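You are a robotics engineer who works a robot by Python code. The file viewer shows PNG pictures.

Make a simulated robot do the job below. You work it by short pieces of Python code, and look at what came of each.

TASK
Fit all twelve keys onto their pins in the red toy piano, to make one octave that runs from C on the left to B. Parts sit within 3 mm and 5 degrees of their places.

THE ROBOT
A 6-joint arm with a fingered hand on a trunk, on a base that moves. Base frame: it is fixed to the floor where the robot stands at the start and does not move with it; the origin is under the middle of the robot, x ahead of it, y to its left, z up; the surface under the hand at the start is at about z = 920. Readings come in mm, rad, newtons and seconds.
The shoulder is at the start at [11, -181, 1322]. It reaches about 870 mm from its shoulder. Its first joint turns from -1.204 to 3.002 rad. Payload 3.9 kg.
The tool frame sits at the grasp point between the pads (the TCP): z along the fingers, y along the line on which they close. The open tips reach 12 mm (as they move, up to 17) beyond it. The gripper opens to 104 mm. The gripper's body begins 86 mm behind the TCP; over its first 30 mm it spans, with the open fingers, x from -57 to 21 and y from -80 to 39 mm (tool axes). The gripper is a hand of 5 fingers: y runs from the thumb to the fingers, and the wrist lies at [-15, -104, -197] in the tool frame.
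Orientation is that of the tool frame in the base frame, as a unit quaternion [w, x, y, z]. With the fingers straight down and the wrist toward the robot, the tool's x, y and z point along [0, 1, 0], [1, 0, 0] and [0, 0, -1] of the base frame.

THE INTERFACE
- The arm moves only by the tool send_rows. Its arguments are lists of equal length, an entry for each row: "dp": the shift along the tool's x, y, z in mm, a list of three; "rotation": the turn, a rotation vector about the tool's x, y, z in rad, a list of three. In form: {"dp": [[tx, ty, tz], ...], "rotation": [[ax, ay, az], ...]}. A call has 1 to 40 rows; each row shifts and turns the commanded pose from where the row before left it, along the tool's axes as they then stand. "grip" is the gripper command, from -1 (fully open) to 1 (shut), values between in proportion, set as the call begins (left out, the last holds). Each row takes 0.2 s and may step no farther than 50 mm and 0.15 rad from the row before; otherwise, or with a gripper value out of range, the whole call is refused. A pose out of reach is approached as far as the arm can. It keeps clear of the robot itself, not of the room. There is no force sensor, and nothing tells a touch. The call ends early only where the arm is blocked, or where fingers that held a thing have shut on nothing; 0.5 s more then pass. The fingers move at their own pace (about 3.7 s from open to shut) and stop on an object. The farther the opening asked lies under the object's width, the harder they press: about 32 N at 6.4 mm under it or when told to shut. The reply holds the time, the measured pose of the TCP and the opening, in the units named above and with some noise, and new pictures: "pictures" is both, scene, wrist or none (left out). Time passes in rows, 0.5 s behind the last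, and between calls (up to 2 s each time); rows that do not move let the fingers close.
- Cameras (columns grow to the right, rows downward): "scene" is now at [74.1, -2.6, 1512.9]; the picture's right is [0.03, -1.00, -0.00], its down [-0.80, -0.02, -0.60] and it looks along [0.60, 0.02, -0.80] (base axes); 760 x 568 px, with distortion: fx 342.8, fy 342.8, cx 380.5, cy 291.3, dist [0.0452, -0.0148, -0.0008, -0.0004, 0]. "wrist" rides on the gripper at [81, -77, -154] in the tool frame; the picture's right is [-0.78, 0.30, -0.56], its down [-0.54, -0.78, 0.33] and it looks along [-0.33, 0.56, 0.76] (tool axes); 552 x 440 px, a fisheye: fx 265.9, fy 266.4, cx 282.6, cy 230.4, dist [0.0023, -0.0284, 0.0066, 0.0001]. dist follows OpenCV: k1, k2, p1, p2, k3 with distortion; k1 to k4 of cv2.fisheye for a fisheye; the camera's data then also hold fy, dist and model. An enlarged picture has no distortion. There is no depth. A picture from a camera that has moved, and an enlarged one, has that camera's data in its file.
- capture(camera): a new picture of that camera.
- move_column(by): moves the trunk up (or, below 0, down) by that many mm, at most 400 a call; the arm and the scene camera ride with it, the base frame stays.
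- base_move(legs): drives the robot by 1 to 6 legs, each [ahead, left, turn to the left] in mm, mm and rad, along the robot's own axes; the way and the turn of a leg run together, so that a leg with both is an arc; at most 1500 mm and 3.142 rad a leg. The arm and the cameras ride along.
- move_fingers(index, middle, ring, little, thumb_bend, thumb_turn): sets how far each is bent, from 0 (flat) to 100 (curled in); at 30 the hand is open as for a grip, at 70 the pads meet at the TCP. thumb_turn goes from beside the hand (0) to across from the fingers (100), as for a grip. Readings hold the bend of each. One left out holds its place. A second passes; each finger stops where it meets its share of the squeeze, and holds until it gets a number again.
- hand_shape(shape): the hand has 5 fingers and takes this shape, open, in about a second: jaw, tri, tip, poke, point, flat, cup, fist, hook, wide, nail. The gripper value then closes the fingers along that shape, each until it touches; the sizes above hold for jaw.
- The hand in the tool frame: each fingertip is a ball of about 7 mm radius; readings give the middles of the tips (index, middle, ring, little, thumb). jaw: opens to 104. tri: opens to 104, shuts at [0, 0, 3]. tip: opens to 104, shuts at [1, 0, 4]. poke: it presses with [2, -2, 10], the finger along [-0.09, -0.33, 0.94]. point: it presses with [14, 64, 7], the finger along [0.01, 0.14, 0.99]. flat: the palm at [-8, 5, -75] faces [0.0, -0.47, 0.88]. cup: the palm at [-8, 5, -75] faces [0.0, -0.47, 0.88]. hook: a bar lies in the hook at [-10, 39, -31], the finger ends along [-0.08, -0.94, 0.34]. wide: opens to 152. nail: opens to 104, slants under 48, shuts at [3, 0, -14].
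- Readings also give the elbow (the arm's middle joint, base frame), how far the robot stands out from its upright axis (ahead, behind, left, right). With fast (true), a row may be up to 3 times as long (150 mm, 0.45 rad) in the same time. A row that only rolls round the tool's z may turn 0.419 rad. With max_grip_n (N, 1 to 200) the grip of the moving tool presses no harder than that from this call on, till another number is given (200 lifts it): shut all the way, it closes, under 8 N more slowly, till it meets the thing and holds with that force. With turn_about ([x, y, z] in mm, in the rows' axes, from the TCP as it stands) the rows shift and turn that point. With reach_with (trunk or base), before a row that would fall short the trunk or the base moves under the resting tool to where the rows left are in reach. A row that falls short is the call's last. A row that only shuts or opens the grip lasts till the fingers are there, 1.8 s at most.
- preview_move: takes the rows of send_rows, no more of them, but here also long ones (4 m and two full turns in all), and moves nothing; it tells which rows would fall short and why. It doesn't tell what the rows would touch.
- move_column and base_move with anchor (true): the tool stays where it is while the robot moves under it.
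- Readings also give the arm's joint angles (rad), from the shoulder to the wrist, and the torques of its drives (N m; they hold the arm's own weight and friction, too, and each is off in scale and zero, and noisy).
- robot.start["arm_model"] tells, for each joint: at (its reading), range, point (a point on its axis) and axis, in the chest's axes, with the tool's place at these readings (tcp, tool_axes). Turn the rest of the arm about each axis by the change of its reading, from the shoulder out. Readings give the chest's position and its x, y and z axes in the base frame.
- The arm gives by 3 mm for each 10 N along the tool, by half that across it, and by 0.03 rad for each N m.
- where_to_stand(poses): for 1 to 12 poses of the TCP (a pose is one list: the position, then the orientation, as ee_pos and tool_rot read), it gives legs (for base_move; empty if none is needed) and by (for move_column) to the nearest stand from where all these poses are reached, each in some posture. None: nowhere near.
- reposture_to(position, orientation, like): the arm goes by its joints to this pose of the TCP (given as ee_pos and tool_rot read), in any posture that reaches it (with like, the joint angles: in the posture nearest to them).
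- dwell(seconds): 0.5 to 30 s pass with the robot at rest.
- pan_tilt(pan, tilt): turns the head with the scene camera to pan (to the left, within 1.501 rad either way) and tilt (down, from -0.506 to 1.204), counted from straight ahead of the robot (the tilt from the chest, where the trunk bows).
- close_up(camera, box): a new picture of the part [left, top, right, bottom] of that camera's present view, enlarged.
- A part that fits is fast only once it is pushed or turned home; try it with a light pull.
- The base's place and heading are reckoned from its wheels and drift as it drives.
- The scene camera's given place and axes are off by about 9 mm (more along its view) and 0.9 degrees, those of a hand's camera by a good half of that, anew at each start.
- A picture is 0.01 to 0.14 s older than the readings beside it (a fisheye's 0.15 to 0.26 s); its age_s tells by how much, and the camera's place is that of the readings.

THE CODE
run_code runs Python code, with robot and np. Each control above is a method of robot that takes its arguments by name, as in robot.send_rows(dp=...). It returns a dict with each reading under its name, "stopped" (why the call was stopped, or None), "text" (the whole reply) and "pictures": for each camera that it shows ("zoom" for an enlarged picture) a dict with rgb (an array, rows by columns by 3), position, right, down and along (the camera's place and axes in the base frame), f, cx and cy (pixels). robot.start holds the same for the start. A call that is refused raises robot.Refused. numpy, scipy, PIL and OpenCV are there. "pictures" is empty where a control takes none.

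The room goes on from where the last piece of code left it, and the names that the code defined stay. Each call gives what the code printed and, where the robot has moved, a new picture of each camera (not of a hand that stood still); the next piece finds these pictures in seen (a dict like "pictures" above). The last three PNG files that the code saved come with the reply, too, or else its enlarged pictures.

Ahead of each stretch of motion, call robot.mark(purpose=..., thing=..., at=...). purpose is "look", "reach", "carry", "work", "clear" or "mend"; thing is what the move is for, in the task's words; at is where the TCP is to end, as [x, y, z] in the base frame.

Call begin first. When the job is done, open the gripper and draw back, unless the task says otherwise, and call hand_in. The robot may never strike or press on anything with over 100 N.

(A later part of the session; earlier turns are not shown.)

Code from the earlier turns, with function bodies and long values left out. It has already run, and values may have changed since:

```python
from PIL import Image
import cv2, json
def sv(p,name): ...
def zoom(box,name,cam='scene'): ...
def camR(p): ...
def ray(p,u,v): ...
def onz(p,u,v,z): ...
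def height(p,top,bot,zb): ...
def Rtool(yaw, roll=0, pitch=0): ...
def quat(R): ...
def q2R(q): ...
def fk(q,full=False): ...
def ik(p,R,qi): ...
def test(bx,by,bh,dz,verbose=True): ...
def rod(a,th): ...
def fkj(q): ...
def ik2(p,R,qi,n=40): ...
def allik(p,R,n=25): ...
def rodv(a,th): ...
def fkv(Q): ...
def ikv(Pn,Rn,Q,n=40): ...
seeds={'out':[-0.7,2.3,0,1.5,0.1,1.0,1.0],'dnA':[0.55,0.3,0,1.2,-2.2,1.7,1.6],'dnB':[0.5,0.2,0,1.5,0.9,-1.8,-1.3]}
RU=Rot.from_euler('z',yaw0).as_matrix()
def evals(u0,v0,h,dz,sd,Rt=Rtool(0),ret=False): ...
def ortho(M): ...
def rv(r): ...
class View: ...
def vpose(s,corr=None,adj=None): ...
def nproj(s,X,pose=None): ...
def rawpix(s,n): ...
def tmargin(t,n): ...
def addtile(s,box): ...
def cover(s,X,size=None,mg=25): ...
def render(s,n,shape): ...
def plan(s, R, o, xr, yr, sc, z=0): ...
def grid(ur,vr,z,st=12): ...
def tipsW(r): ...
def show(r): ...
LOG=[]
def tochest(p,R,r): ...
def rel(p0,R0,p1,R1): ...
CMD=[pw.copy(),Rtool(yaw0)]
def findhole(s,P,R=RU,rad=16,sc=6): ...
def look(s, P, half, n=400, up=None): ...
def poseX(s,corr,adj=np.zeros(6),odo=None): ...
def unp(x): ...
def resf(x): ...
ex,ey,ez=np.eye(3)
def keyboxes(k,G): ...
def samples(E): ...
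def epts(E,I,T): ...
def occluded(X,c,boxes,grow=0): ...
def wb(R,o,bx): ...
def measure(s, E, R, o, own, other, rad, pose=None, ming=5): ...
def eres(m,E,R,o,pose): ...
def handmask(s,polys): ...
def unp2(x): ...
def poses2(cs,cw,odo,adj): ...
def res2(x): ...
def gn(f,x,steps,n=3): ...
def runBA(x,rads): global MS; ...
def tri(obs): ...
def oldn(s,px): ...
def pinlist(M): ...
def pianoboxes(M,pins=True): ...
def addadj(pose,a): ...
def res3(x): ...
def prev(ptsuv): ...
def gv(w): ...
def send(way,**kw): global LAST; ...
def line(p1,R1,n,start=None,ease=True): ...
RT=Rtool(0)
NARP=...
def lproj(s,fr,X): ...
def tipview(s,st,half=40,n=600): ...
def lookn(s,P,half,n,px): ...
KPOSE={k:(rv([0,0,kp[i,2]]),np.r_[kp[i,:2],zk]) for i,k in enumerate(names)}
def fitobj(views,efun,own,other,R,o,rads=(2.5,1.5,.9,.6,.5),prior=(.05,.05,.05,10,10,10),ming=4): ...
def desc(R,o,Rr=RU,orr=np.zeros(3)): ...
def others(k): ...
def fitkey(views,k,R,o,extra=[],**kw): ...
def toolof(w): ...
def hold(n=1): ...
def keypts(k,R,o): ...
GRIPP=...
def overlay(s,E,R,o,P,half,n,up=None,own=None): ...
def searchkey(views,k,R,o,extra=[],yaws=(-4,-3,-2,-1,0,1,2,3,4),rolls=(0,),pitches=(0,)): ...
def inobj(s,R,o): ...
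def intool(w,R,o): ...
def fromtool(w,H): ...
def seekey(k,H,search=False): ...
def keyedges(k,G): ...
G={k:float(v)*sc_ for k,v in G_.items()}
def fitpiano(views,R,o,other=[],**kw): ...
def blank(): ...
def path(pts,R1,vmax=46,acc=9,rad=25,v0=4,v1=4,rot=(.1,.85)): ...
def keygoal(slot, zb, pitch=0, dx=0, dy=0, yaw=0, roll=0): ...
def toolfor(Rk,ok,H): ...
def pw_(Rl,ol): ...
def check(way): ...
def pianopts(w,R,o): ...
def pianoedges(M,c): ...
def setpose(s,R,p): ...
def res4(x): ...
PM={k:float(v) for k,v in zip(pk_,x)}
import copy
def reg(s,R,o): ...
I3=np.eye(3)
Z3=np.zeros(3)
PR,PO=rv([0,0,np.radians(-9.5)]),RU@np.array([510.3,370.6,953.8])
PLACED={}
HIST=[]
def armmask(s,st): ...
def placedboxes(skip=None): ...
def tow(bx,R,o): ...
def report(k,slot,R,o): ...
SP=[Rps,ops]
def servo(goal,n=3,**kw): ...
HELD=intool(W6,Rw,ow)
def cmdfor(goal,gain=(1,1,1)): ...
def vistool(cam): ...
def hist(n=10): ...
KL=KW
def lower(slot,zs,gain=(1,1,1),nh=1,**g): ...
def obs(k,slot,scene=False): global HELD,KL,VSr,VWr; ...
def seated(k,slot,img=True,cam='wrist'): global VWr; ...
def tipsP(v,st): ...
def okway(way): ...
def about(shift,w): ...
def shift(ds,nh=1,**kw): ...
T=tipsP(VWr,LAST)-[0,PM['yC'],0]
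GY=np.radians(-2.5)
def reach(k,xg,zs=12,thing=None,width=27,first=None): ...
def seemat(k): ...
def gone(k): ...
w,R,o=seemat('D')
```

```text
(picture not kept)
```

```python
QLOG=[]
_send0=send
def qof(p,R): return ik2(*tochest(p,R,LAST),(QLOG[-1] if QLOG else np.array(LAST['joint angles'])).copy(),80)[0]
def send(way,**kw):
    for p,R in way: QLOG.append(qof(p,R))
    r=_send0(way,**kw); r['nq']=len(QLOG); return r
def grasp(k,w,R,o,xg,zg,force=15):
    global HELD
    Rt,pt=toolof(w); d=o+R@[xg,0,zg]-pt; p=CMD[0].copy()
    send([(p+d*[a,a,b],CMD[1].copy()) for a,b in [(.6,.35),(1,.8),(1,1)]])
    r=send(hold(),grip=1,max_grip_n=force); print(r['fingertips'])
    Rr=RT.T@rv([0,0,-GY]); HELD=(Rr,-Rr@[xg,0,zg]); w,R,o=seekey(k,HELD,True); HELD=intool(w,R,o); blank(); gone(k)
    return abs(HELD[1][2]-zg)<2.5 and 3<r['grip_width']<12
def carry(k,slot,zb=35,pitch=-1,thing=None):
    pf,_=toolfor(*pw_(*keygoal(slot,9 if k[0]!='b' else 0,0)),HELD); robot.mark(purpose='carry',thing=thing or 'key '+slot,at=pf.tolist())
    pg,Rg=toolfor(*pw_(*keygoal(slot,zb,pitch,dx=-1,dy=.7)),HELD); zc=pg[2]+12
    up=CMD[0].copy(); up[2]=min(zc,CMD[0][2]+50); b=PO+PR@[((pg-PO)@PR)[0]-8,-135,0]; b[2]=zc
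    way=path([up,b,pg+PR@[-1.5,0,12],pg],Rg,rad=18,v0=4,v1=1.5,acc=8); way.append(way[-1])
    if check(way): return send(way)
if grasp('D',w,R,o,35,1.0):
    if carry('D','D'): obs('D','D',True); hist(1)
```

```text
t 38.0 stop None uv [ 547.2 -276.7  948.9] err [ 0.1 -0.2 -0.2] [-0.12  0.11  0.19] w 25.1 trunk [-384.0, 73.0]
t 39.8 stop None uv [ 547.2 -276.8  948.8] err [ 0.1 -0.3 -0.3] [-0.12  0.11  0.19] w 5.3 trunk [-384.0, 73.0]
[[7.1, 8.6, 5.4], [-8.5, 10.6, 3.3], [-24.9, -7.8, -60.5], [-35.5, -6.8, -67.1], [-0.5, -13.7, 2.7]]
key in tool xyz [-35.31  -3.02  -0.42] rpy [-1.2  -0.42  2.85] {'n': 195, 'inl': 1.0, 'med': 0.031, 'sd': [0.08, 0.08, 0.03, 0.04, 0.07, 0.15]}
t 45.4 stop None uv [ 544.1  419.  1010.1] err [-0.4 -0.3  0.5] [-0.03  0.21  0.17] w 5.3 trunk [-384.0, 73.0]
key in tool xyz [-34.64  -3.46  -2.86] rpy [ 1.32 -0.32  2.36] {'n': 80, 'inl': 0.75, 'med': 0.102, 'sd': [0.25, 0.19, 0.09, 0.08, 0.16, 0.33]}
 piano W xyz [509.61 369.83 952.59] rpy [-0.    0.1  -0.22] {'n': 494, 'inl': 0.95, 'med': 0.048, 'sd': [0.03, 0.02, 0.01, 0.01, 0.01, 0.03]} age 0.227
 scene 72 0.5 D: mouth [-0.99 -0.79 32.94] front [-0.93  1.06 29.54] rear [-1.04 -2.35 35.83] rpy [ 4.04 -1.56 -0.78]
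D: mouth [-0.7   0.2  32.98] front [-0.68  0.82 30.97] rear [-0.72 -0.33 34.69] rpy [ 2.57 -0.91 -0.26]
vis-cmd [-0.36 -0.84  0.39] [0.04 0.03 0.22] read-cmd [-0.4  -0.29  0.49]
at 45 s; pictures: scene, wrist, a.png
```

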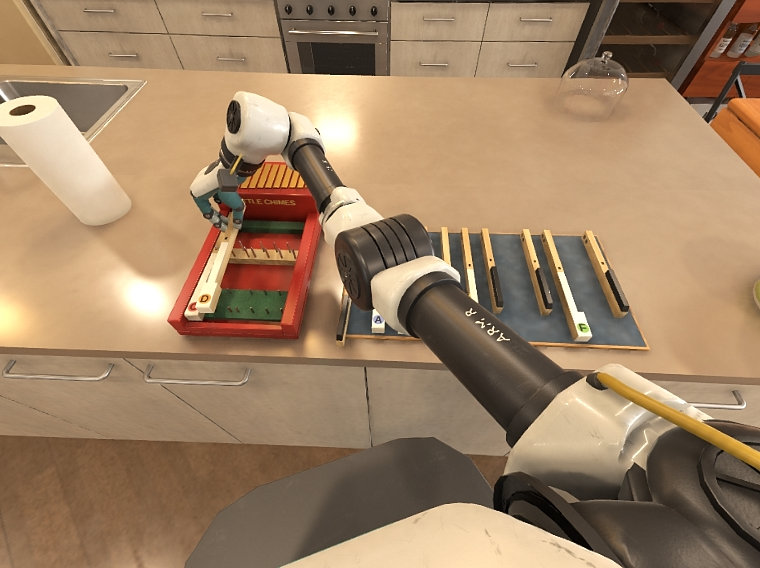

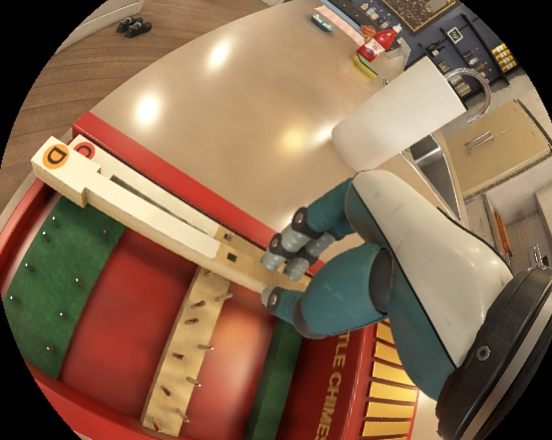

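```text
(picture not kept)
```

```python
def nvis(w,k,R,o):
    E=keyedges(k,G); I,T=samples(E); X=epts(E,I,T)[0]@R.T+o; c=vpose(w)[1]; vl=(c-X)@R; vl/=np.linalg.norm(vl,axis=1,keepdims=True)
    ok=(((np.array([e[2] for e in E])[I]*vl).sum(1)>.12)|((np.array([e[3] for e in E])[I]*vl).sum(1)>.12))&~occluded(X,c,wb(R,o,keyboxes(k,G)),-.15)
    n=nproj(w,X); uv=np.clip(rawpix(w,n).round().astype(int),0,[w.mask.shape[1]-1,w.mask.shape[0]-1]); ok&=~w.mask[uv[:,1],uv[:,0]]
    return int((ok&(np.max([tmargin(t,n) for t in w.tiles],0)>10)).sum())
def seekey(k,H,search=False):
    w=View('wrist'); handmask(w,GRIPP); R,o=fromtool(w,H); Rt,pt=toolof(w); X=keypts(k,R,o); cover(w,X[(X-pt)@R[:,0]<(25 if k[0]!='b' else 200)],mg=50)
    f=lambda R,o,rads=(2.5,1.5,.9,.6,.4):fitobj([w],lambda c:keyedges(k,G),keyboxes(k,G),[],R,o,rads=rads,prior=(.1,.1,.1,10,10,10),ming=3)
    sc=lambda c:c[2]['n']*c[2]['inl']
    c=None
    cand=sorted([(ro,pi,y) for ro in (0,2.5,-2.5) for pi in (0,-1.5,1.5,-3,3,-4.5,4.5,-6,6) for y in (0,-1,1,-2,2,-3,3,-4,4)],key=lambda a:abs(a[0])*1.5+np.hypot(a[1]*.7,a[2]))
    for i,a in enumerate(cand):
        Rd=R@rv(np.radians(a))@R.T
        try: c2=f(Rd@R,pt+Rd@(o-pt)) if i else max([f(R,o),f(R,o,(1,.6,.4))],key=sc)
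        except Exception: continue
        if c is None or sc(c2)>sc(c): c=c2
        if sc(c)>.86*nvis(w,k,c[0],c[1]): break
    c=f(c[0],c[1],(.5,.4))
    print('key in tool',desc(c[0],c[1],Rt@RT.T,pt),c[2],'of',nvis(w,k,c[0],c[1]),'tries',i); return w,c[0],c[1]
def keyimg(k,views=None):
    x0=-55 if k[0]!='b' else -45
    Image.fromarray(np.vstack([overlay(v,keyedges(k,G),*KL,KL[1]+[x0,0,-5],115,1300,up=ey,own=keyboxes(k,G))[490:810] for v in (views or [VWr])])).save('a.png')
HIST.pop(); obs('D','D',True); keyimg('D',[VWr,VSr]); print(LAST['fingertips'])
```

```text
key in tool xyz [-34.99  -3.82  -1.63] rpy [-2.01 -2.13  4.32] {'n': 193, 'inl': 0.99, 'med': 0.026, 'sd': [0.07, 0.08, 0.04, 0.04, 0.08, 0.16]} of 195 tries 2
 piano W xyz [509.61 369.83 952.55] rpy [-0.02  0.12 -0.22] {'n': 489, 'inl': 0.96, 'med': 0.042, 'sd': [0.03, 0.02, 0.01, 0.01, 0.01, 0.03]} age 0.227
 scene 128 0.64 D: mouth [-2.04 -1.92 34.18] front [-1.82 -7.79 29.66] rear [-2.22  3.07 38.03] rpy [-0.96 -2.06  2.63]
D: mouth [-0.47 -1.35 34.25] front [-0.28 -5.07 28.32] rear [-0.64  1.81 39.3 ] rpy [-0.79 -2.69  1.66]
[[9.5, 8.1, 4.8], [-9.7, 9.7, 3.4], [-25.4, -4.0, -65.2], [-37.0, -6.3, -69.6], [-0.7, -13.3, 2.7]]
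at 45 s; pictures: a.png
```

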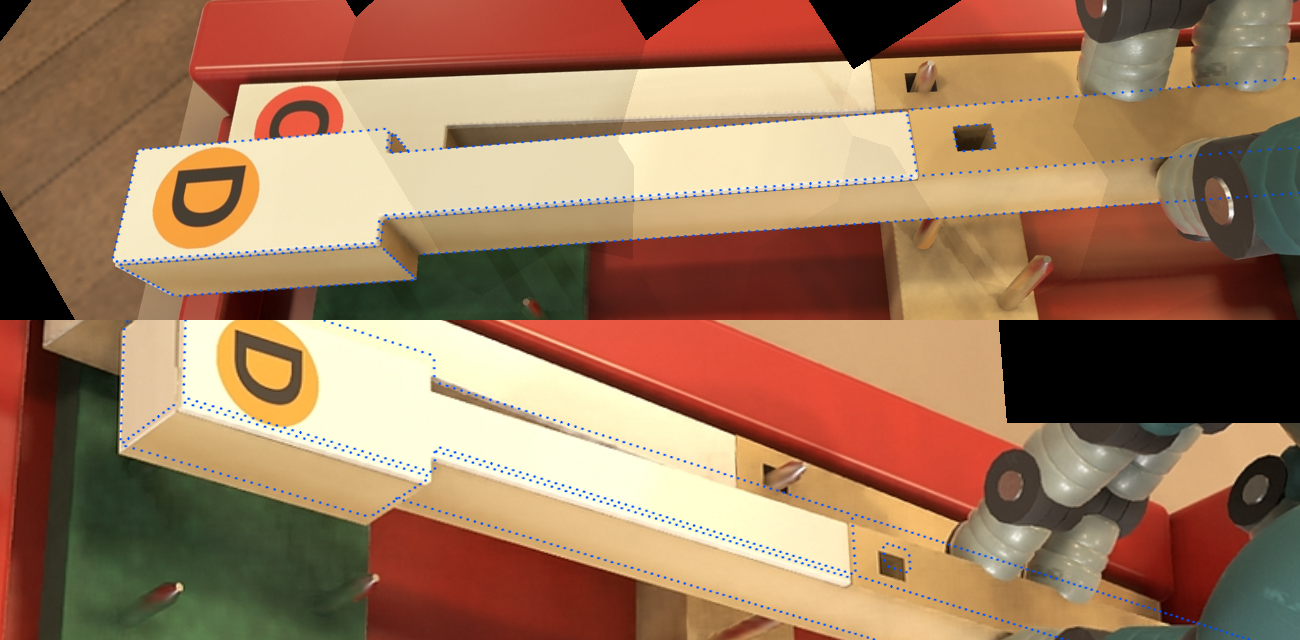

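```python
s=copy.copy(VSr); s.adj=np.zeros(6)
for pr in [(.002,.002,.002,.5,.5,.3),(.02,.02,.02,3,3,3)]:
    Rs,os_,inf=fitpiano([s],*SP,tow(wb(*KL,keyboxes('D',G))+placedboxes(),*SP),rads=(4,3,2,1.3,.9,.7),prior=pr); print(desc(Rs,os_),inf,s.raw['age_s'])
VSr=reg(s,Rs,os_)
R_,o_,inf=fitobj([VSr],lambda c:keyedges('D',G),keyboxes('D',G),[],*KL,rads=(2.5,1.5,1,.7,.5),prior=(.005,.005,.05,5,5,5)); print(inf); report('D','D',R_,o_)
Image.fromarray(overlay(VSr,pianoedges(PM,vpose(VSr)[1]),I3,Z3,np.array([-50,20,0.]),90,900)).save('a.png')
```

```text
xyz [510.35 371.17 955.2 ] rpy [ 0.05  0.06 -0.17] {'n': 406, 'inl': 0.91, 'med': 0.058, 'sd': [0.05, 0.03, 0.03, 0.14, 0.08, 0.18]} 0.047
xyz [510.26 371.13 955.31] rpy [ 0.05  0.07 -0.16] {'n': 407, 'inl': 0.9, 'med': 0.057, 'sd': [0.06, 0.04, 0.03, 0.2, 0.11, 0.25]} 0.047
{'n': 194, 'inl': 0.98, 'med': 0.033, 'sd': [0.15, 0.13, 0.08, 0.56, 0.4, 0.63]}
D: mouth [ 1.55 -1.29 30.67] front [ 1.74 -4.8  24.67] rear [ 1.39  1.69 35.78] rpy [-1.   -2.72  1.56]
at 45 s; pictures: a.png
```

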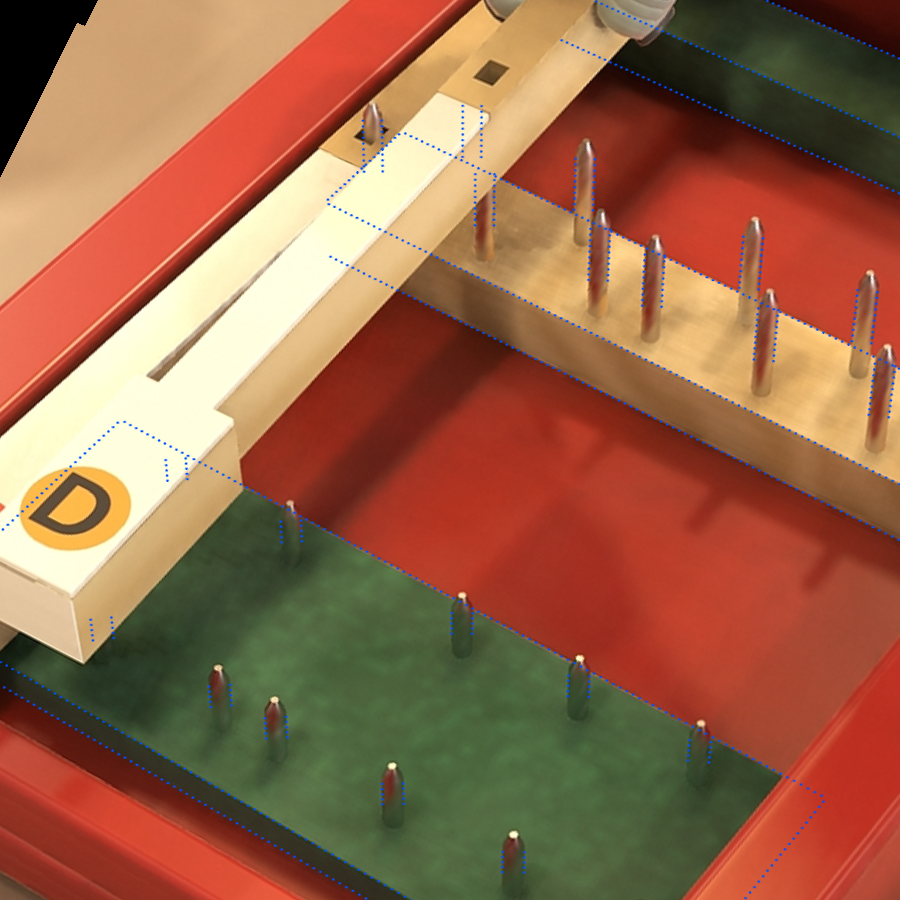

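```python
PO=RU@np.array([510.4,371.6,954.8]); SP=[Rs,os_]
def dwell(t=.5):
    global LAST
    LAST=robot.dwell(seconds=t); LAST['nq']=len(QLOG); LOG.append(LAST)
HIST.pop(); dwell(); obs('D','D',True); hist(1); print(LAST['fingertips'],LAST['time'])
```

```text
key in tool xyz [-34.98  -3.84  -1.59] rpy [-2.   -2.14  4.31] {'n': 194, 'inl': 0.99, 'med': 0.025, 'sd': [0.07, 0.08, 0.04, 0.04, 0.08, 0.16]} of 195 tries 0
 piano W xyz [509.74 371.28 953.62] rpy [-0.08  0.06 -0.21] {'n': 487, 'inl': 0.81, 'med': 0.074, 'sd': [0.04, 0.02, 0.01, 0.01, 0.02, 0.03]} age 0.202
 scene 194 0.97 D: mouth [-1.09 -2.91 33.4 ] front [-0.94 -7.08 28.66] rear [-1.23  0.64 37.44] rpy [-0.86 -2.16  1.87]
D: mouth [-0.5  -2.77 33.44] front [-0.32 -6.47 27.63] rear [-0.66  0.38 38.38] rpy [-0.74 -2.64  1.65]
vis-cmd [-0.29 -1.28  0.56] [0.11 0.08 0.22] read-cmd [-0.42 -0.19  0.59]
[[9.5, 8.1, 4.8], [-9.7, 9.7, 3.4], [-25.4, -4.0, -65.2], [-37.0, -6.3, -69.6], [-0.7, -13.3, 2.7]] 45.9
at 46 s; pictures: scene, wrist, a.png
```

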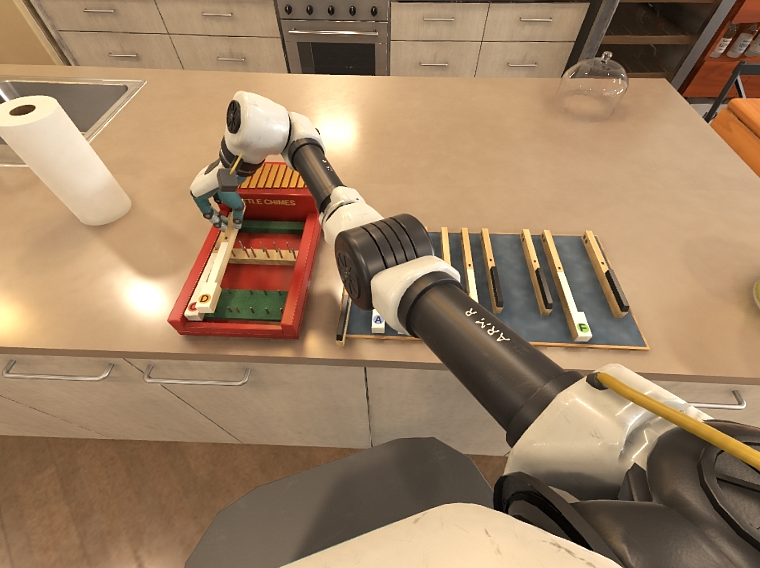

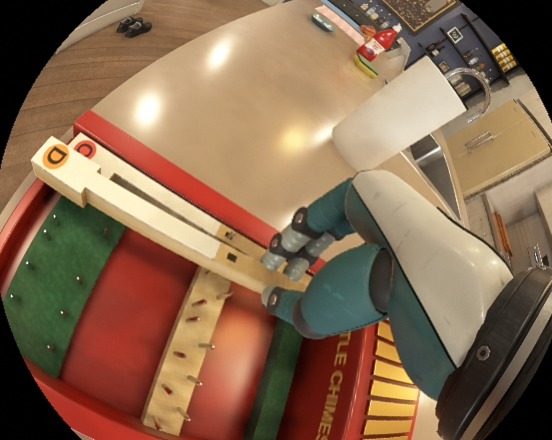

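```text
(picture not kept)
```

```python
for i in range(3):
    dwell(); obs('D','D'); hist(1); print(LAST['time'],LAST['chest position'],LAST['chest axes'][2])
```

```text
key in tool xyz [-34.98  -3.84  -1.59] rpy [-2.   -2.14  4.31] {'n': 194, 'inl': 0.99, 'med': 0.025, 'sd': [0.07, 0.08, 0.04, 0.04, 0.08, 0.16]} of 195 tries 0
 piano W xyz [509.76 371.23 953.58] rpy [-0.07  0.06 -0.22] {'n': 484, 'inl': 0.79, 'med': 0.079, 'sd': [0.04, 0.02, 0.01, 0.01, 0.02, 0.03]} age 0.211
D: mouth [-0.51 -2.71 33.59] front [-0.33 -6.43 27.75] rear [-0.68  0.46 38.55] rpy [-0.74 -2.65  1.67]
vis-cmd [-0.3  -1.21  0.72] [0.1  0.07 0.23] read-cmd [-0.42 -0.19  0.69]
46.4 [-28.9, 105.4, 1281.1] [0.0172, 0.0021, 0.9998]
key in tool xyz [-35.22  -3.46  -1.68] rpy [-1.9  -2.18  3.7 ] {'n': 195, 'inl': 0.99, 'med': 0.025, 'sd': [0.07, 0.09, 0.04, 0.04, 0.08, 0.17]} of 196 tries 0
 piano W xyz [509.78 371.22 953.61] rpy [-0.07  0.06 -0.22] {'n': 487, 'inl': 0.8, 'med': 0.077, 'sd': [0.04, 0.02, 0.01, 0.01, 0.02, 0.03]} age 0.22
D: mouth [-0.75 -2.26 33.47] front [-0.6  -4.63 27.58] rear [-0.89 -0.24 38.49] rpy [-0.65 -2.67  1.06]
vis-cmd [-0.33 -1.18  0.68] [0.1  0.07 0.23] read-cmd [-0.42 -0.19  0.69]
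46.9 [-28.9, 105.4, 1281.1] [0.0172, 0.0021, 0.9998]
key in tool xyz [-35.23  -3.46  -1.67] rpy [-1.9  -2.19  3.7 ] {'n': 195, 'inl': 1.0, 'med': 0.028, 'sd': [0.07, 0.09, 0.04, 0.04, 0.08, 0.17]} of 196 tries 0
 piano W xyz [509.77 371.21 953.62] rpy [-0.09  0.05 -0.22] {'n': 491, 'inl': 0.81, 'med': 0.074, 'sd': [0.04, 0.02, 0.01, 0.01, 0.02, 0.03]} age 0.229
D: mouth [-0.77 -2.26 33.47] front [-0.61 -4.63 27.57] rear [-0.9  -0.25 38.5 ] rpy [-0.63 -2.67  1.06]
vis-cmd [-0.33 -1.2   0.67] [0.12 0.09 0.23] read-cmd [-0.42 -0.19  0.69]
47.4 [-28.9, 105.4, 1281.1] [0.0172, 0.0021, 0.9998]
at 47 s; pictures: scene, wrist, a.png
```

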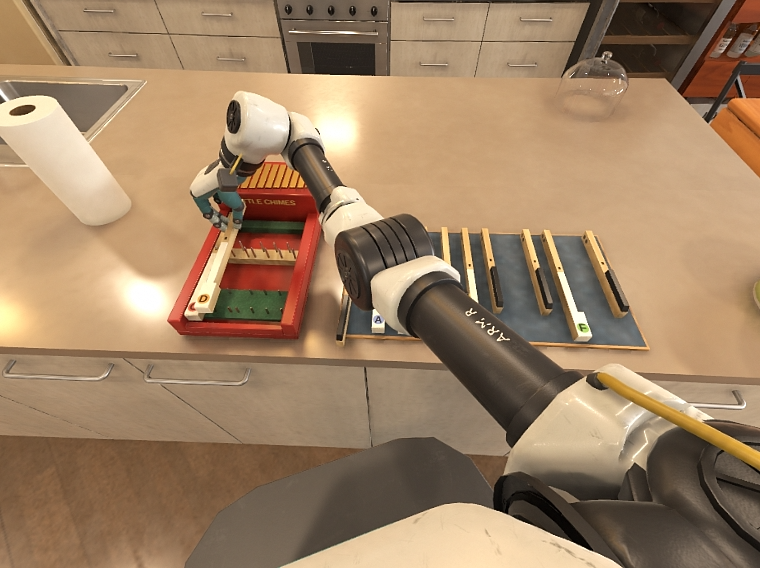

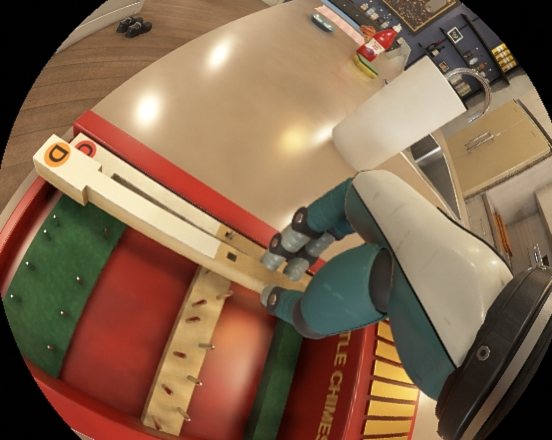

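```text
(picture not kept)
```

```python
oc=wb(*KL,keyboxes('D',G))+placedboxes()
R_,o_,inf=fitpiano([VWr],I3,Z3,oc,rads=(1,.8,.6,.5,.4,.4)); print(desc(R_,o_,I3),inf)
E=pianoedges(PM,vpose(VWr)[1]); m=measure(VWr,E,I3,Z3,pianoboxes(PM),oc,.6,None,3); rr=eres(m,E,I3,Z3,vpose(VWr))*m['sig']; X=epts(E,m['I'],m['T'])[0]
ti=np.array([tmargin(t,m['obs']) for t in VWr.tiles]).argmax(0)
for j,t in enumerate(VWr.tiles):
    if (ti==j).any(): print(j,np.round(t['box']),t['f'],(ti==j).sum(),np.median(np.abs(rr[ti==j])).round(3))
for i in range(15):
    if (m['I']==i).any(): print(i,(m['I']==i).sum(),rr[m['I']==i][::3].round(2))
im,fr=look(VWr,np.array([-20,0,0.]),130,1100,ex)
for a,r_ in zip(lproj(VWr,fr,X)[0],rr): cv2.circle(im,tuple(a.round().astype(int).tolist()),2 if abs(r_)>.2 else 1,(0,255,255) if abs(r_)>.2 else (0,0,255),-1)
Image.fromarray(im).save('a.png')
```

```text
xyz [ 0. -0. -0.] rpy [ 0.  0. -0.] {'n': 493, 'inl': 0.8, 'med': 0.075, 'sd': [0.04, 0.02, 0.01, 0.01, 0.02, 0.03]}
0 [ 24. 132. 104. 212.] 619.6 3 0.048
1 [ 88. 152. 168. 232.] 1134.6 1 0.015
2 [134. 194. 214. 274.] 1492.8 3 0.069
3 [198. 225. 278. 305.] 1718.7 34 0.083
5 [  5. 249.  85. 329.] 268.3 303 0.108
6 [  0. 189.  80. 269.] 552.2 51 0.029
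7 [ 63. 197. 143. 277.] 1020.1 36 0.068
8 [236. 319. 316. 399.] 1375.4 31 0.012
9 [223. 358. 303. 438.] 1091.9 33 0.05
0 33 [-0.05  0.    0.05  0.05  0.1   0.16  0.09  0.23  0.08  0.11  0.27]
1 31 [ 0.05  0.04  0.06  0.09  0.08  0.08  0.29  0.18  0.14 -0.09 -0.03]
3 8 [0.04 0.52 0.06]
4 17 [0.04 0.08 0.08 0.04 0.03 0.05]
5 27 [-0.13 -0.05 -0.09 -0.04 -0.01 -0.01 -0.   -0.01 -0.06]
6 34 [ 0.1  -0.22  0.16  0.18  0.22 -1.04 -1.03 -0.08  0.24 -0.06 -0.02  0.02]
8 16 [-0.05 -0.1  -0.05 -0.01 -0.04  0.01]
10 29 [ 0.17 -0.06 -0.08  0.03 -0.06 -0.05  0.01 -0.08 -0.09  0.13]
11 24 [-0.05 -0.05 -0.07 -0.07 -0.08  0.    0.01  0.  ]
13 3 [0.19]
14 15 [ 0.12 -0.01 -0.03 -0.    0.01]
at 47 s; pictures: a.png
```

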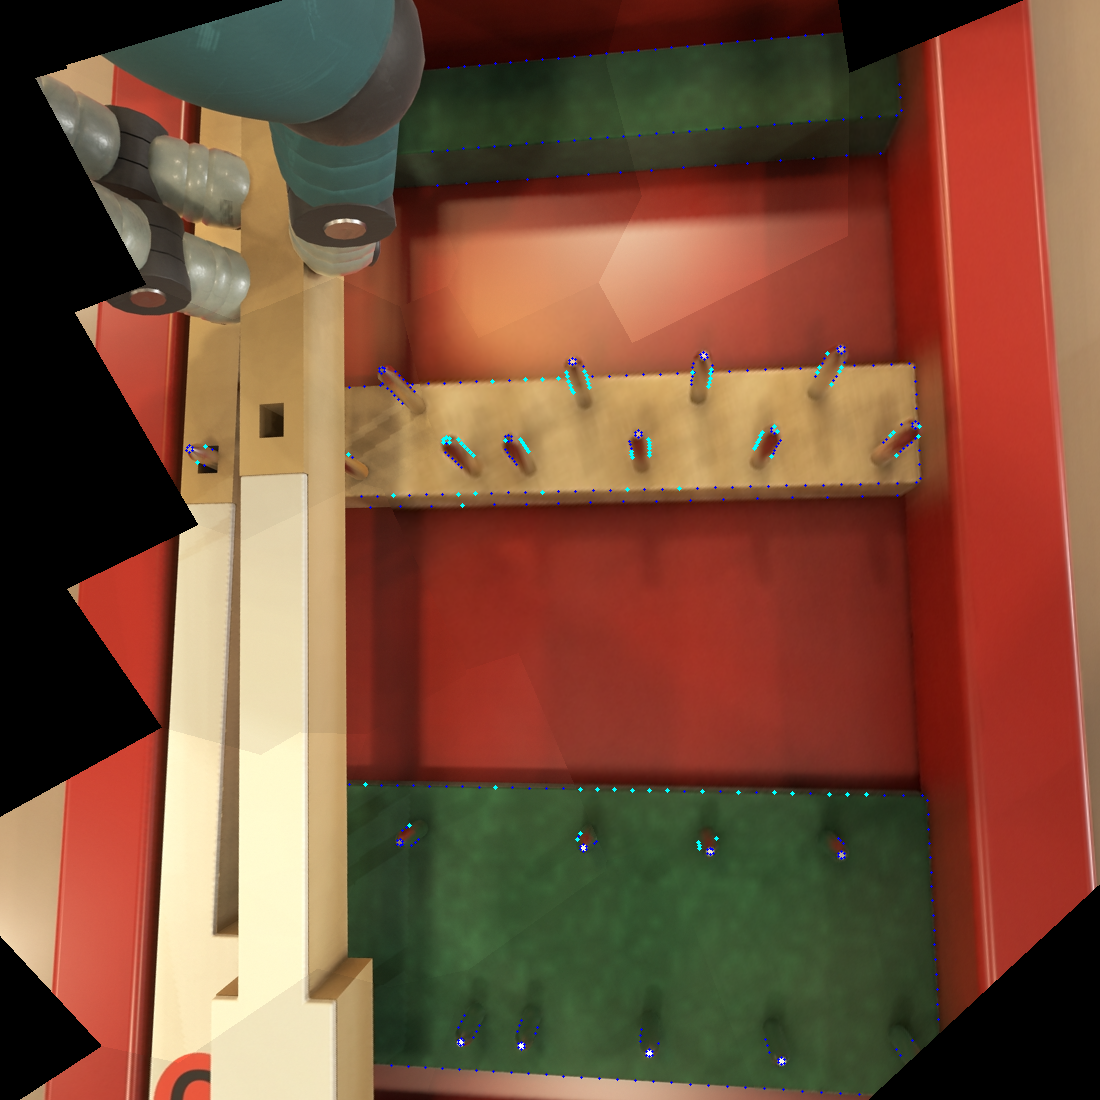

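```python
def cover(s,X,size=None,mg=25):
    n=nproj(s,X); uv=rawpix(s,n); H,W=s.raw['rgb'].shape[:2]
    todo=(uv[:,0]>8)&(uv[:,0]<W-8)&(uv[:,1]>8)&(uv[:,1]<H-8)&(np.linalg.norm(n,axis=1)<1.7)
    if getattr(s,'mask',None) is not None and s.cam=='wrist':
        ui=np.clip(uv.round().astype(int),0,[W-1,H-1]); todo&=~s.mask[ui[:,1],ui[:,0]]
    for t in s.tiles: todo&=tmargin(t,n)<mg
    k=0
    while todo.any() and k<60:
        k+=1; I=np.where(todo)[0]; i=I[np.argmin(uv[I,0]+0.3*uv[I,1])]
        if s.cam=='scene': bw,bh=124,93
        else: bw=bh=float(np.interp(np.linalg.norm(uv[i]-[283,230]),[130,200,260],[84,66,46]))
        cand=[uv[i]+[a*bw,b*bh] for a in(0,.2,.38) for b in(-.38,-.2,0,.2,.38)]
        c=max(cand,key=lambda c:((np.abs(uv[I]-c)<[bw*.42,bh*.42]).all(1)).sum())
        c=np.clip(c,[bw/2,bh/2],[W-bw/2,H-bh/2])
        t=addtile(s,[c[0]-bw/2,c[1]-bh/2,c[0]+bw/2,c[1]+bh/2]); todo&=tmargin(t,n)<mg; todo[i]=False
    return len(s.tiles)
def lower(slot,zs,gain=(1,1,1),nh=3,**g):
    w=[cmdfor(keygoal(slot,z,**g),gain) for z in zs]; return send(w+[w[-1]]*nh)
def glide(slot,z,n,gain=(1,1,1),nh=3,**g):
    w=line(*cmdfor(keygoal(slot,z,**g),gain),n); return send(w+[w[-1]]*nh)
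obs('D','D'); print([t['f'] for t in VWr.tiles])
glide('D',30.8,2,pitch=-2.2); obs('D','D'); hist(1)
```

```text
key in tool xyz [-35.19  -3.49  -1.63] rpy [-1.88 -2.2   3.69] {'n': 195, 'inl': 1.0, 'med': 0.022, 'sd': [0.07, 0.08, 0.04, 0.04, 0.07, 0.16]} of 196 tries 0
 piano W xyz [509.9  371.2  953.66] rpy [-0.02  0.13 -0.2 ] {'n': 469, 'inl': 0.98, 'med': 0.037, 'sd': [0.04, 0.02, 0.01, 0.01, 0.01, 0.03]} age 0.229
D: mouth [-0.89 -2.25 33.43] front [-0.72 -4.58 27.33] rear [-1.03 -0.27 38.61] rpy [-0.67 -2.76  1.04]
[929.7, 1101.7, 1327.3, 1465.0, 1615.4, 1700.1, 926.5, 925.8, 977.5, 1108.3, 346.7, 1296.1, 1405.2, 1085.4, 1594.4, 1299.1, 1305.3]
t 48.5 stop None uv [ 547.   419.8 1007.1] err [ 1.4 -0.9  0.4] [0.17 0.17 0.17] w 5.2 trunk [-384.0, 73.0]
key in tool xyz [-35.2   -3.49  -1.64] rpy [-1.88 -2.21  3.69] {'n': 193, 'inl': 1.0, 'med': 0.021, 'sd': [0.07, 0.08, 0.04, 0.04, 0.07, 0.16]} of 196 tries 0
 piano W xyz [511.71 370.88 954.05] rpy [-0.08  0.03 -0.2 ] {'n': 477, 'inl': 0.98, 'med': 0.043, 'sd': [0.03, 0.02, 0.01, 0.01, 0.01, 0.03]} age 0.203
D: mouth [ 0.6   0.69 31.88] front [ 0.69  0.64 27.26] rear [ 0.53  0.74 35.82] rpy [ 0.06 -2.09  0.03]
vis-cmd [ 0.11 -0.45  1.63] [0.12 0.13 0.25] read-cmd [ 1.37 -0.86  0.42]
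at 49 s; pictures: scene, wrist, a.png
```

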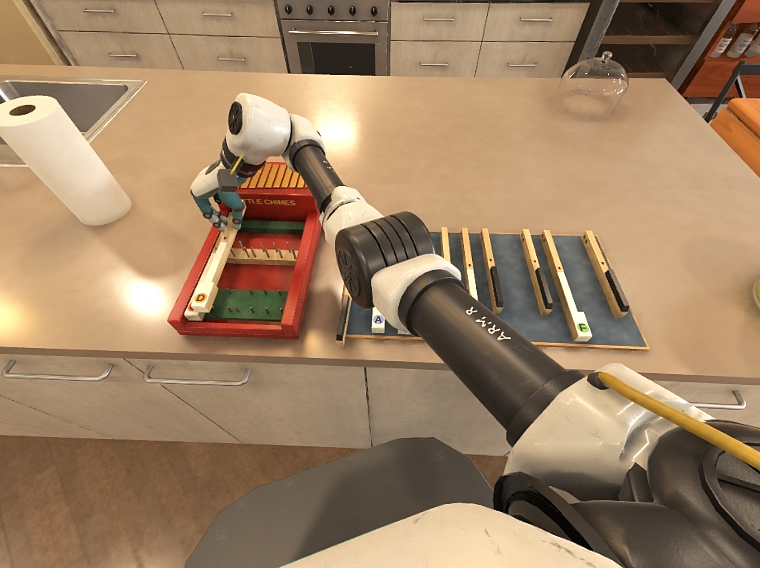

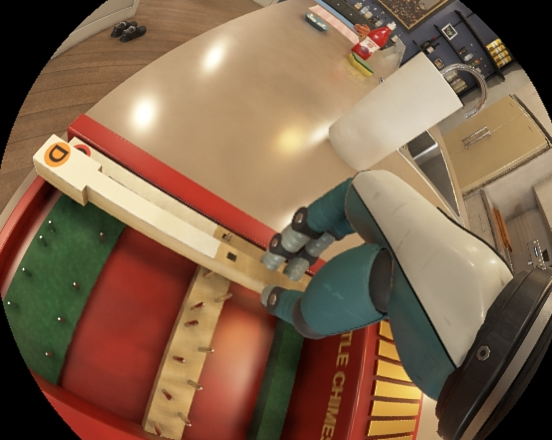

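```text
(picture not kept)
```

```python
lower('D',[30.5,28.5,26,23,20],pitch=-2.5,yaw=.45,dx=.2,dy=-.1); obs('D','D'); hist(1)
```

```text
t 50.2 stop None uv [546.1 419.7 996.6] err [ 0.9 -0.5  1.6] [ 0.26  0.13 -0.26] w 5.2 trunk [-384.0, 73.0]
key in tool xyz [-35.18  -3.61  -1.52] rpy [-1.97 -2.05  3.9 ] {'n': 194, 'inl': 1.0, 'med': 0.022, 'sd': [0.07, 0.08, 0.04, 0.04, 0.07, 0.15]} of 196 tries 0
 piano W xyz [510.19 371.82 953.89] rpy [-0.02  0.12 -0.23] {'n': 444, 'inl': 0.99, 'med': 0.036, 'sd': [0.04, 0.01, 0.01, 0.01, 0.01, 0.02]} age 0.232
D: mouth [ 0.37  0.32 19.51] front [ 0.48 -0.19 14.17] rear [ 0.28  0.75 24.04] rpy [ 0.04 -2.41  0.23]
vis-cmd [ 0.31 -0.18  1.07] [ 0.24  0.06 -0.18] read-cmd [ 0.94 -0.51  1.55]
at 50 s; pictures: scene, wrist, a.png
```

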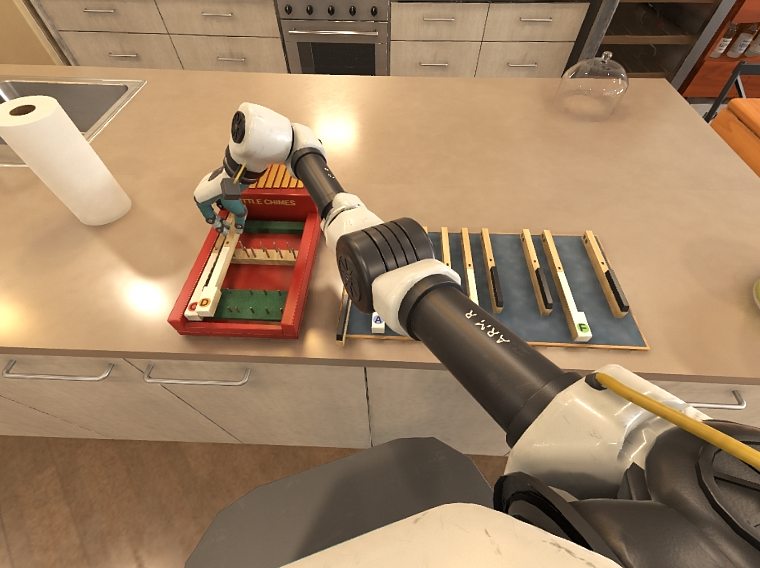

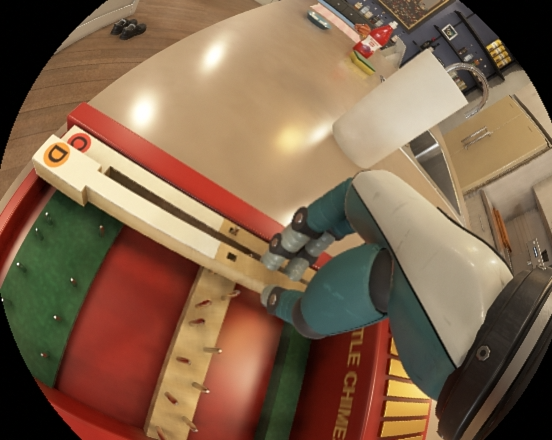

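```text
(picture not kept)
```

```python
def release(k,slot,w=18):
    robot.mark(purpose='clear',thing='key '+slot,at=(CMD[0]+[0,0,25]).tolist())
    r=send(hold(),grip=gv(w)); return seated(k,slot)
lower('D',[17.5,14.5,12,10,8.5],gain=(0,1,1),pitch=-3.1,yaw=.1,dx=.5,dy=.1); m_,f_,r_=obs('D','D'); hist(1); print(tipsP(VWr,LAST)-[0,PM['yD'],0])
if f_[2]<4.5 and abs(f_[1])<.8: release('D','D')
```

```text
t 51.9 stop None uv [545.5 418.8 984.7] err [ 0.5 -1.1  0.2] [ 0.39  0.48 -0.13] w 4.2 trunk [-384.0, 73.0]
key in tool xyz [-35.68  -4.17  -0.61] rpy [-2.43 -0.11  4.8 ] {'n': 196, 'inl': 1.0, 'med': 0.031, 'sd': [0.07, 0.07, 0.04, 0.04, 0.07, 0.14]} of 198 tries 0
 piano W xyz [510.47 370.67 953.92] rpy [-0.03  0.07 -0.17] {'n': 449, 'inl': 0.96, 'med': 0.039, 'sd': [0.03, 0.01, 0.01, 0.01, 0.01, 0.02]} age 0.228
D: mouth [-1.02 -0.46  9.47] front [-0.98 -2.97  7.54] rear [-1.05  1.68 11.11] rpy [-0.27 -0.87  1.13]
vis-cmd [ 0.11 -0.03  1.01] [ 0.34  0.35 -0.08] read-cmd [ 0.5  -1.13  0.25]
[[ 25.406   11.2104  25.1933]
 [ 44.9398  11.4072  26.8814]
 [ 35.2165 -10.5381  26.9126]]
at 52 s; pictures: scene, wrist, a.png
```

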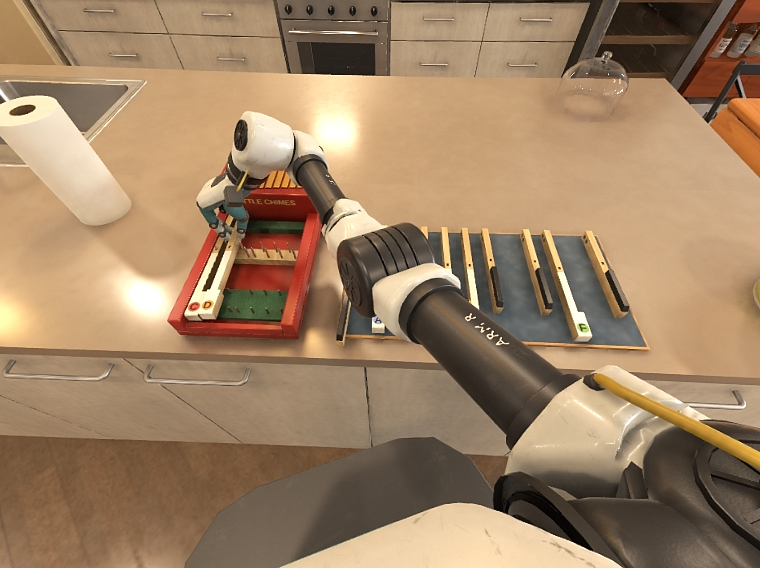

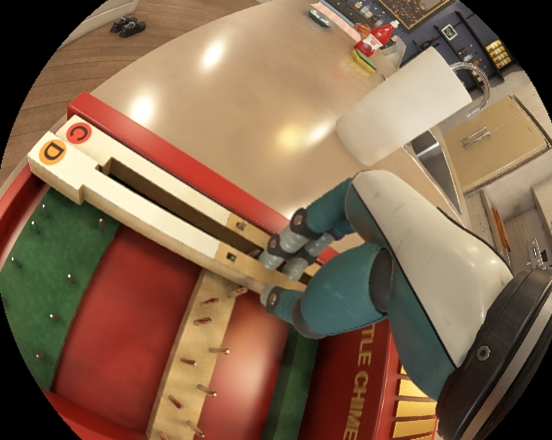

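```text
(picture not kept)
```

```python
print(LAST['bend'],LAST['fingertips'])
def twist(yaws,dz=0,dy=0,dx=0,nh=3):
    c=PO+PR@KL[1]; n=len(yaws); w=[]
    for i,a in enumerate(yaws):
        Rd=rv([0,0,np.radians(a)]); w.append((c+Rd@(CMD[0]-c)+PR@np.array([dx,dy,dz])*(i+1)/n,Rd@CMD[1]))
    return send(w+[w[-1]]*nh)
twist([-.5,-.9,-1.25],dy=.3); m_,f_,r_=obs('D','D'); hist(1)
```

```text
[67.0, 67.0, 100.0, 100.0, 66.0, 100.0] [[11.0, 8.0, 5.1], [-8.5, 9.5, 3.7], [-25.4, -4.0, -65.2], [-37.0, -6.3, -69.6], [-0.2, -13.0, 2.7]]
t 53.2 stop None uv [545.6 419.3 984.1] err [ 0.6 -0.1 -0.4] [-0.15  0.01  0.06] w 4.3 trunk [-384.0, 73.0]
key in tool xyz [-35.35  -4.02  -1.99] rpy [-2.19 -2.46  4.27] {'n': 195, 'inl': 0.99, 'med': 0.023, 'sd': [0.07, 0.08, 0.04, 0.04, 0.07, 0.15]} of 198 tries 3
 piano W xyz [510.99 372.18 956.24] rpy [ 0.05  0.19 -0.02] {'n': 453, 'inl': 0.96, 'med': 0.04, 'sd': [0.03, 0.01, 0.01, 0.01, 0.01, 0.02]} age 0.225
D: mouth [-0.06 -0.49  7.35] front [ 0.2   0.59 -0.63] rear [-0.28 -1.4  14.15] rpy [-0.55 -3.6  -0.5 ]
vis-cmd [-0.27 -0.3   0.46] [-0.07 -0.04  0.1 ] read-cmd [ 0.59 -0.13 -0.35]
at 53 s; pictures: scene, wrist, a.png
```

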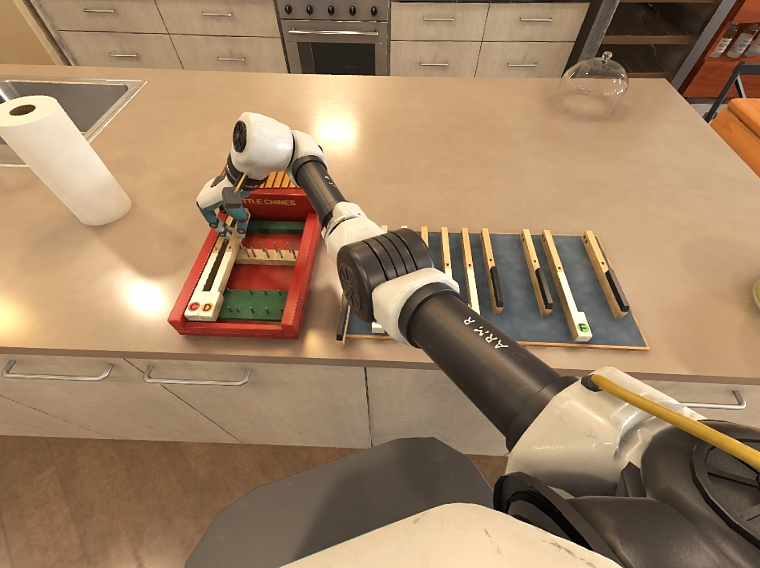

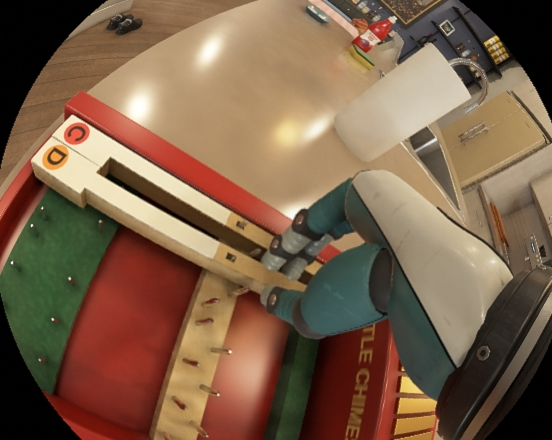

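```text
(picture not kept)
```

```python
release('D','D',17); print(LAST['fingertips']); print(tipsP(VWr,LAST)-[0,PM['yD'],0])
```

```text
t 54.6 stop None uv [545.6 418.9 984.5] err [ 0.6 -0.5  0. ] [-0.04  0.13  0.07] w 16.6 trunk [-384.0, 73.0]
 piano xyz [511.09 372.1  956.36] rpy [ 0.06  0.18 -0.03] {'n': 464, 'inl': 0.96, 'med': 0.042, 'sd': [0.03, 0.01, 0.01, 0.01, 0.01, 0.02]}
{'n': 191, 'inl': 0.99, 'med': 0.021, 'sd': [0.07, 0.08, 0.04, 0.04, 0.07, 0.16]}
D: mouth [ 0.06 -0.13  0.39] front [ 0.06 -0.08 -0.52] rear [ 0.05 -0.17  1.17] rpy [-0.06 -0.41 -0.02]
[[8.1, 15.5, 3.6], [-9.1, 15.6, 4.1], [-24.3, -6.9, -55.9], [-36.3, -7.4, -61.5], [-0.2, -15.6, 2.5]]
[[ 28.697   17.4144  26.5586]
 [ 45.8543  16.1127  26.3791]
 [ 34.4025 -14.2822  26.8433]]
at 55 s; pictures: scene, wrist, a.png
```

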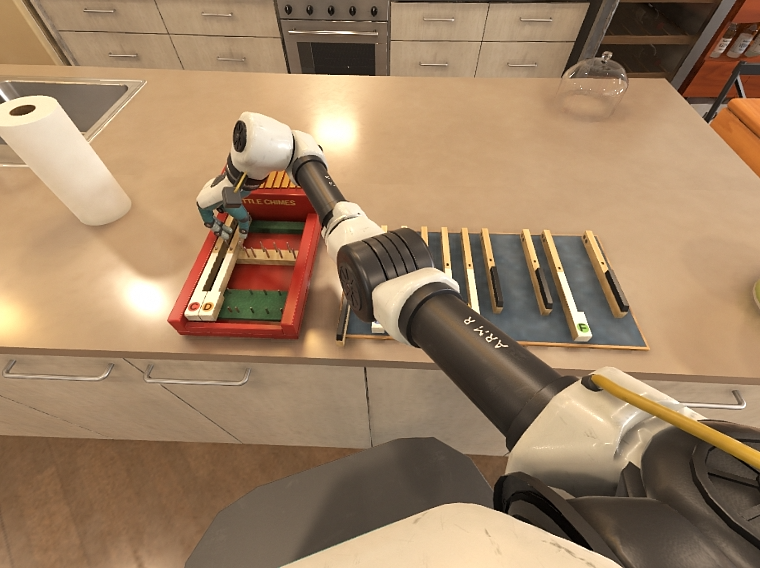

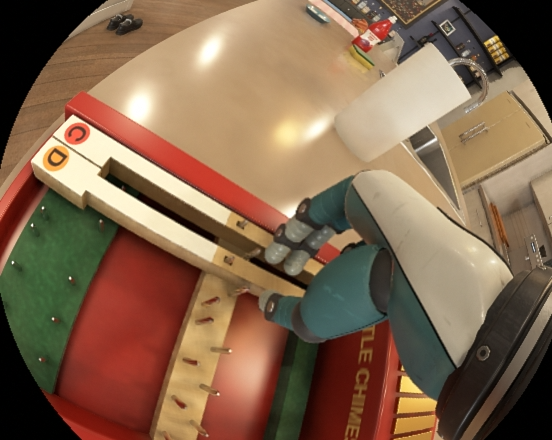

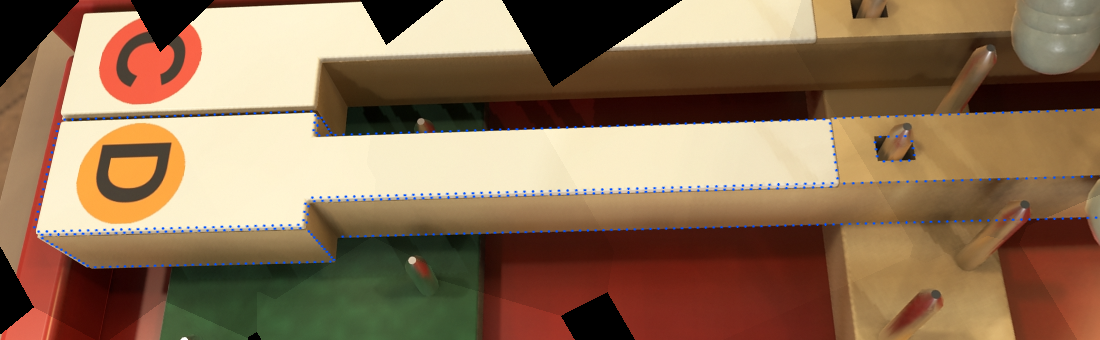

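```python
def reach(k,xg,zs=10,thing=None,width=27):
    Rk,ok_=KPOSE[k]; top=G['ch'] if k[0]=='b' else 0
    g=ok_+Rk@[xg,0,top+zs]; robot.mark(purpose='reach',thing=thing or 'key '+k,at=(ok_+Rk@[xg,0,top+1.5]).tolist())
    zc=max(PO[2]+58,CMD[0][2]+22); a=CMD[0].copy(); a[2]=zc
    b=PO+PR@[.5*(((a-PO)@PR)[0]+((g-PO)@PR)[0]),-125,0]; b[2]=zc; c=g.copy(); c[2]=max(g[2]+24,990)
    way=path([a,b,c,g],Rk@rv([0,0,GY])@RT,rad=16,v0=5,v1=2,acc=10,rot=(.03,.8)); way+=[way[-1]]*2
    if check(way): return send(way,grip=gv(width))
def grasp(k,w,R,o,xg,zg,width=8.5,force=15):
    global HELD
    Rt,pt=toolof(w); d=o+R@[xg,0,zg]-pt; p=CMD[0].copy()
    if np.linalg.norm(d[:2])>6 or not -14<d[2]<-4: print('odd',d); return False
    send([(p+d*[a,a,b],CMD[1].copy()) for a,b in [(.6,.35),(1,.8),(1,1)]])
    r=send(hold(),grip=gv(width),max_grip_n=force); print(r['fingertips'])
    Rr=RT.T@rv([0,0,-GY]); top=G['ch'] if k[0]=='b' else 0; HELD=(Rr,-Rr@[xg,0,zg]); w,R,o=seekey(k,HELD,True); HELD=intool(w,R,o); blank(); gone(k)
    t=-HELD[0].T@HELD[1]; print('tool in key',t.round(2))
    return abs(t[2]-zg)<1.6 and 1<r['grip_width']<12
if reach('E',38):
    w,R,o=seemat('E'); print(grasp('E',w,R,o,38,1.0))
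```

```text
t 59.1 stop None uv [550.8 -55.9 957.6] err [-0.3  0.8 -0.5] [ 0.24 -0.1   0.04] w 25.8 trunk [-384.0, 73.0]
E xyz [512.97 -55.64 949.09] rpy [ 0.03 -0.18 -0.22] {'n': 212, 'inl': 1.0, 'med': 0.029, 'sd': [0.07, 0.1, 0.04, 0.05, 0.09, 0.2]} 
 tool in key xyz [38.73 -1.05  8.99] rpy [ 0.13  0.06 -2.4 ] [[8.5, 20.7, 4.8], [-8.1, 21.2, 3.5], [-24.6, -6.5, -55.3], [-36.3, -7.4, -61.5], [-1.0, -21.4, 2.8]]
t 60.1 stop None uv [550.6 -55.  949.9] err [ 0.2  0.6 -0.2] [ 0.24 -0.1   0.04] w 25.8 trunk [-384.0, 73.0]
t 61.2 stop None uv [550.7 -55.1 949.9] err [ 0.4  0.5 -0.2] [ 0.24 -0.1   0.04] w 10.4 trunk [-384.0, 73.0]
[[9.1, 10.5, 3.7], [-8.0, 11.6, 3.4], [-25.0, -6.9, -60.1], [-36.2, -6.3, -66.2], [0.1, -12.1, 1.9]]
key in tool xyz [-38.09  -1.22  -0.71] rpy [-2.28 -0.18  2.56] {'n': 192, 'inl': 1.0, 'med': 0.03, 'sd': [0.07, 0.09, 0.05, 0.05, 0.09, 0.18]} of 192 tries 0
tool in key [38.11 -0.51  0.61]
True
at 61 s; pictures: scene, wrist, a.png
```

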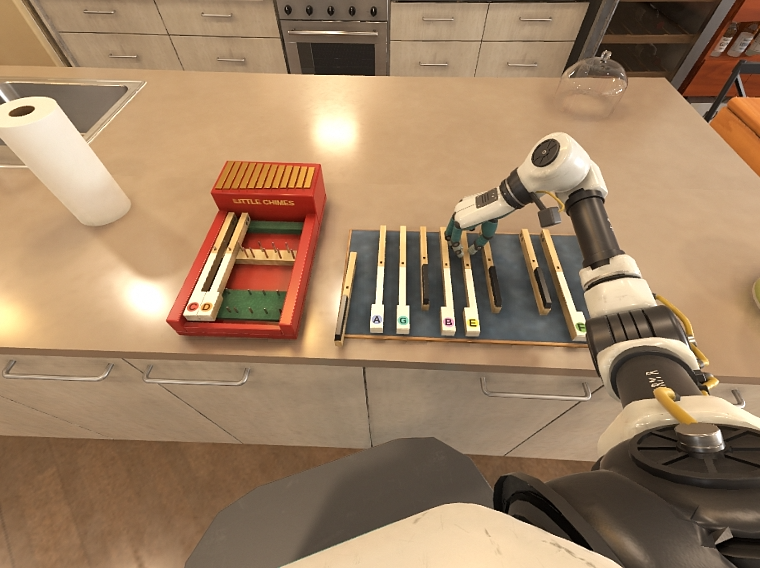

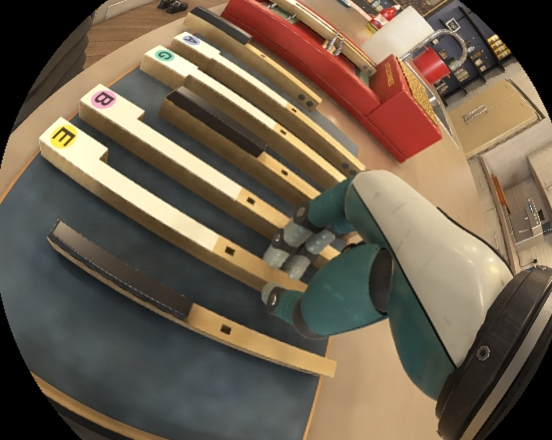

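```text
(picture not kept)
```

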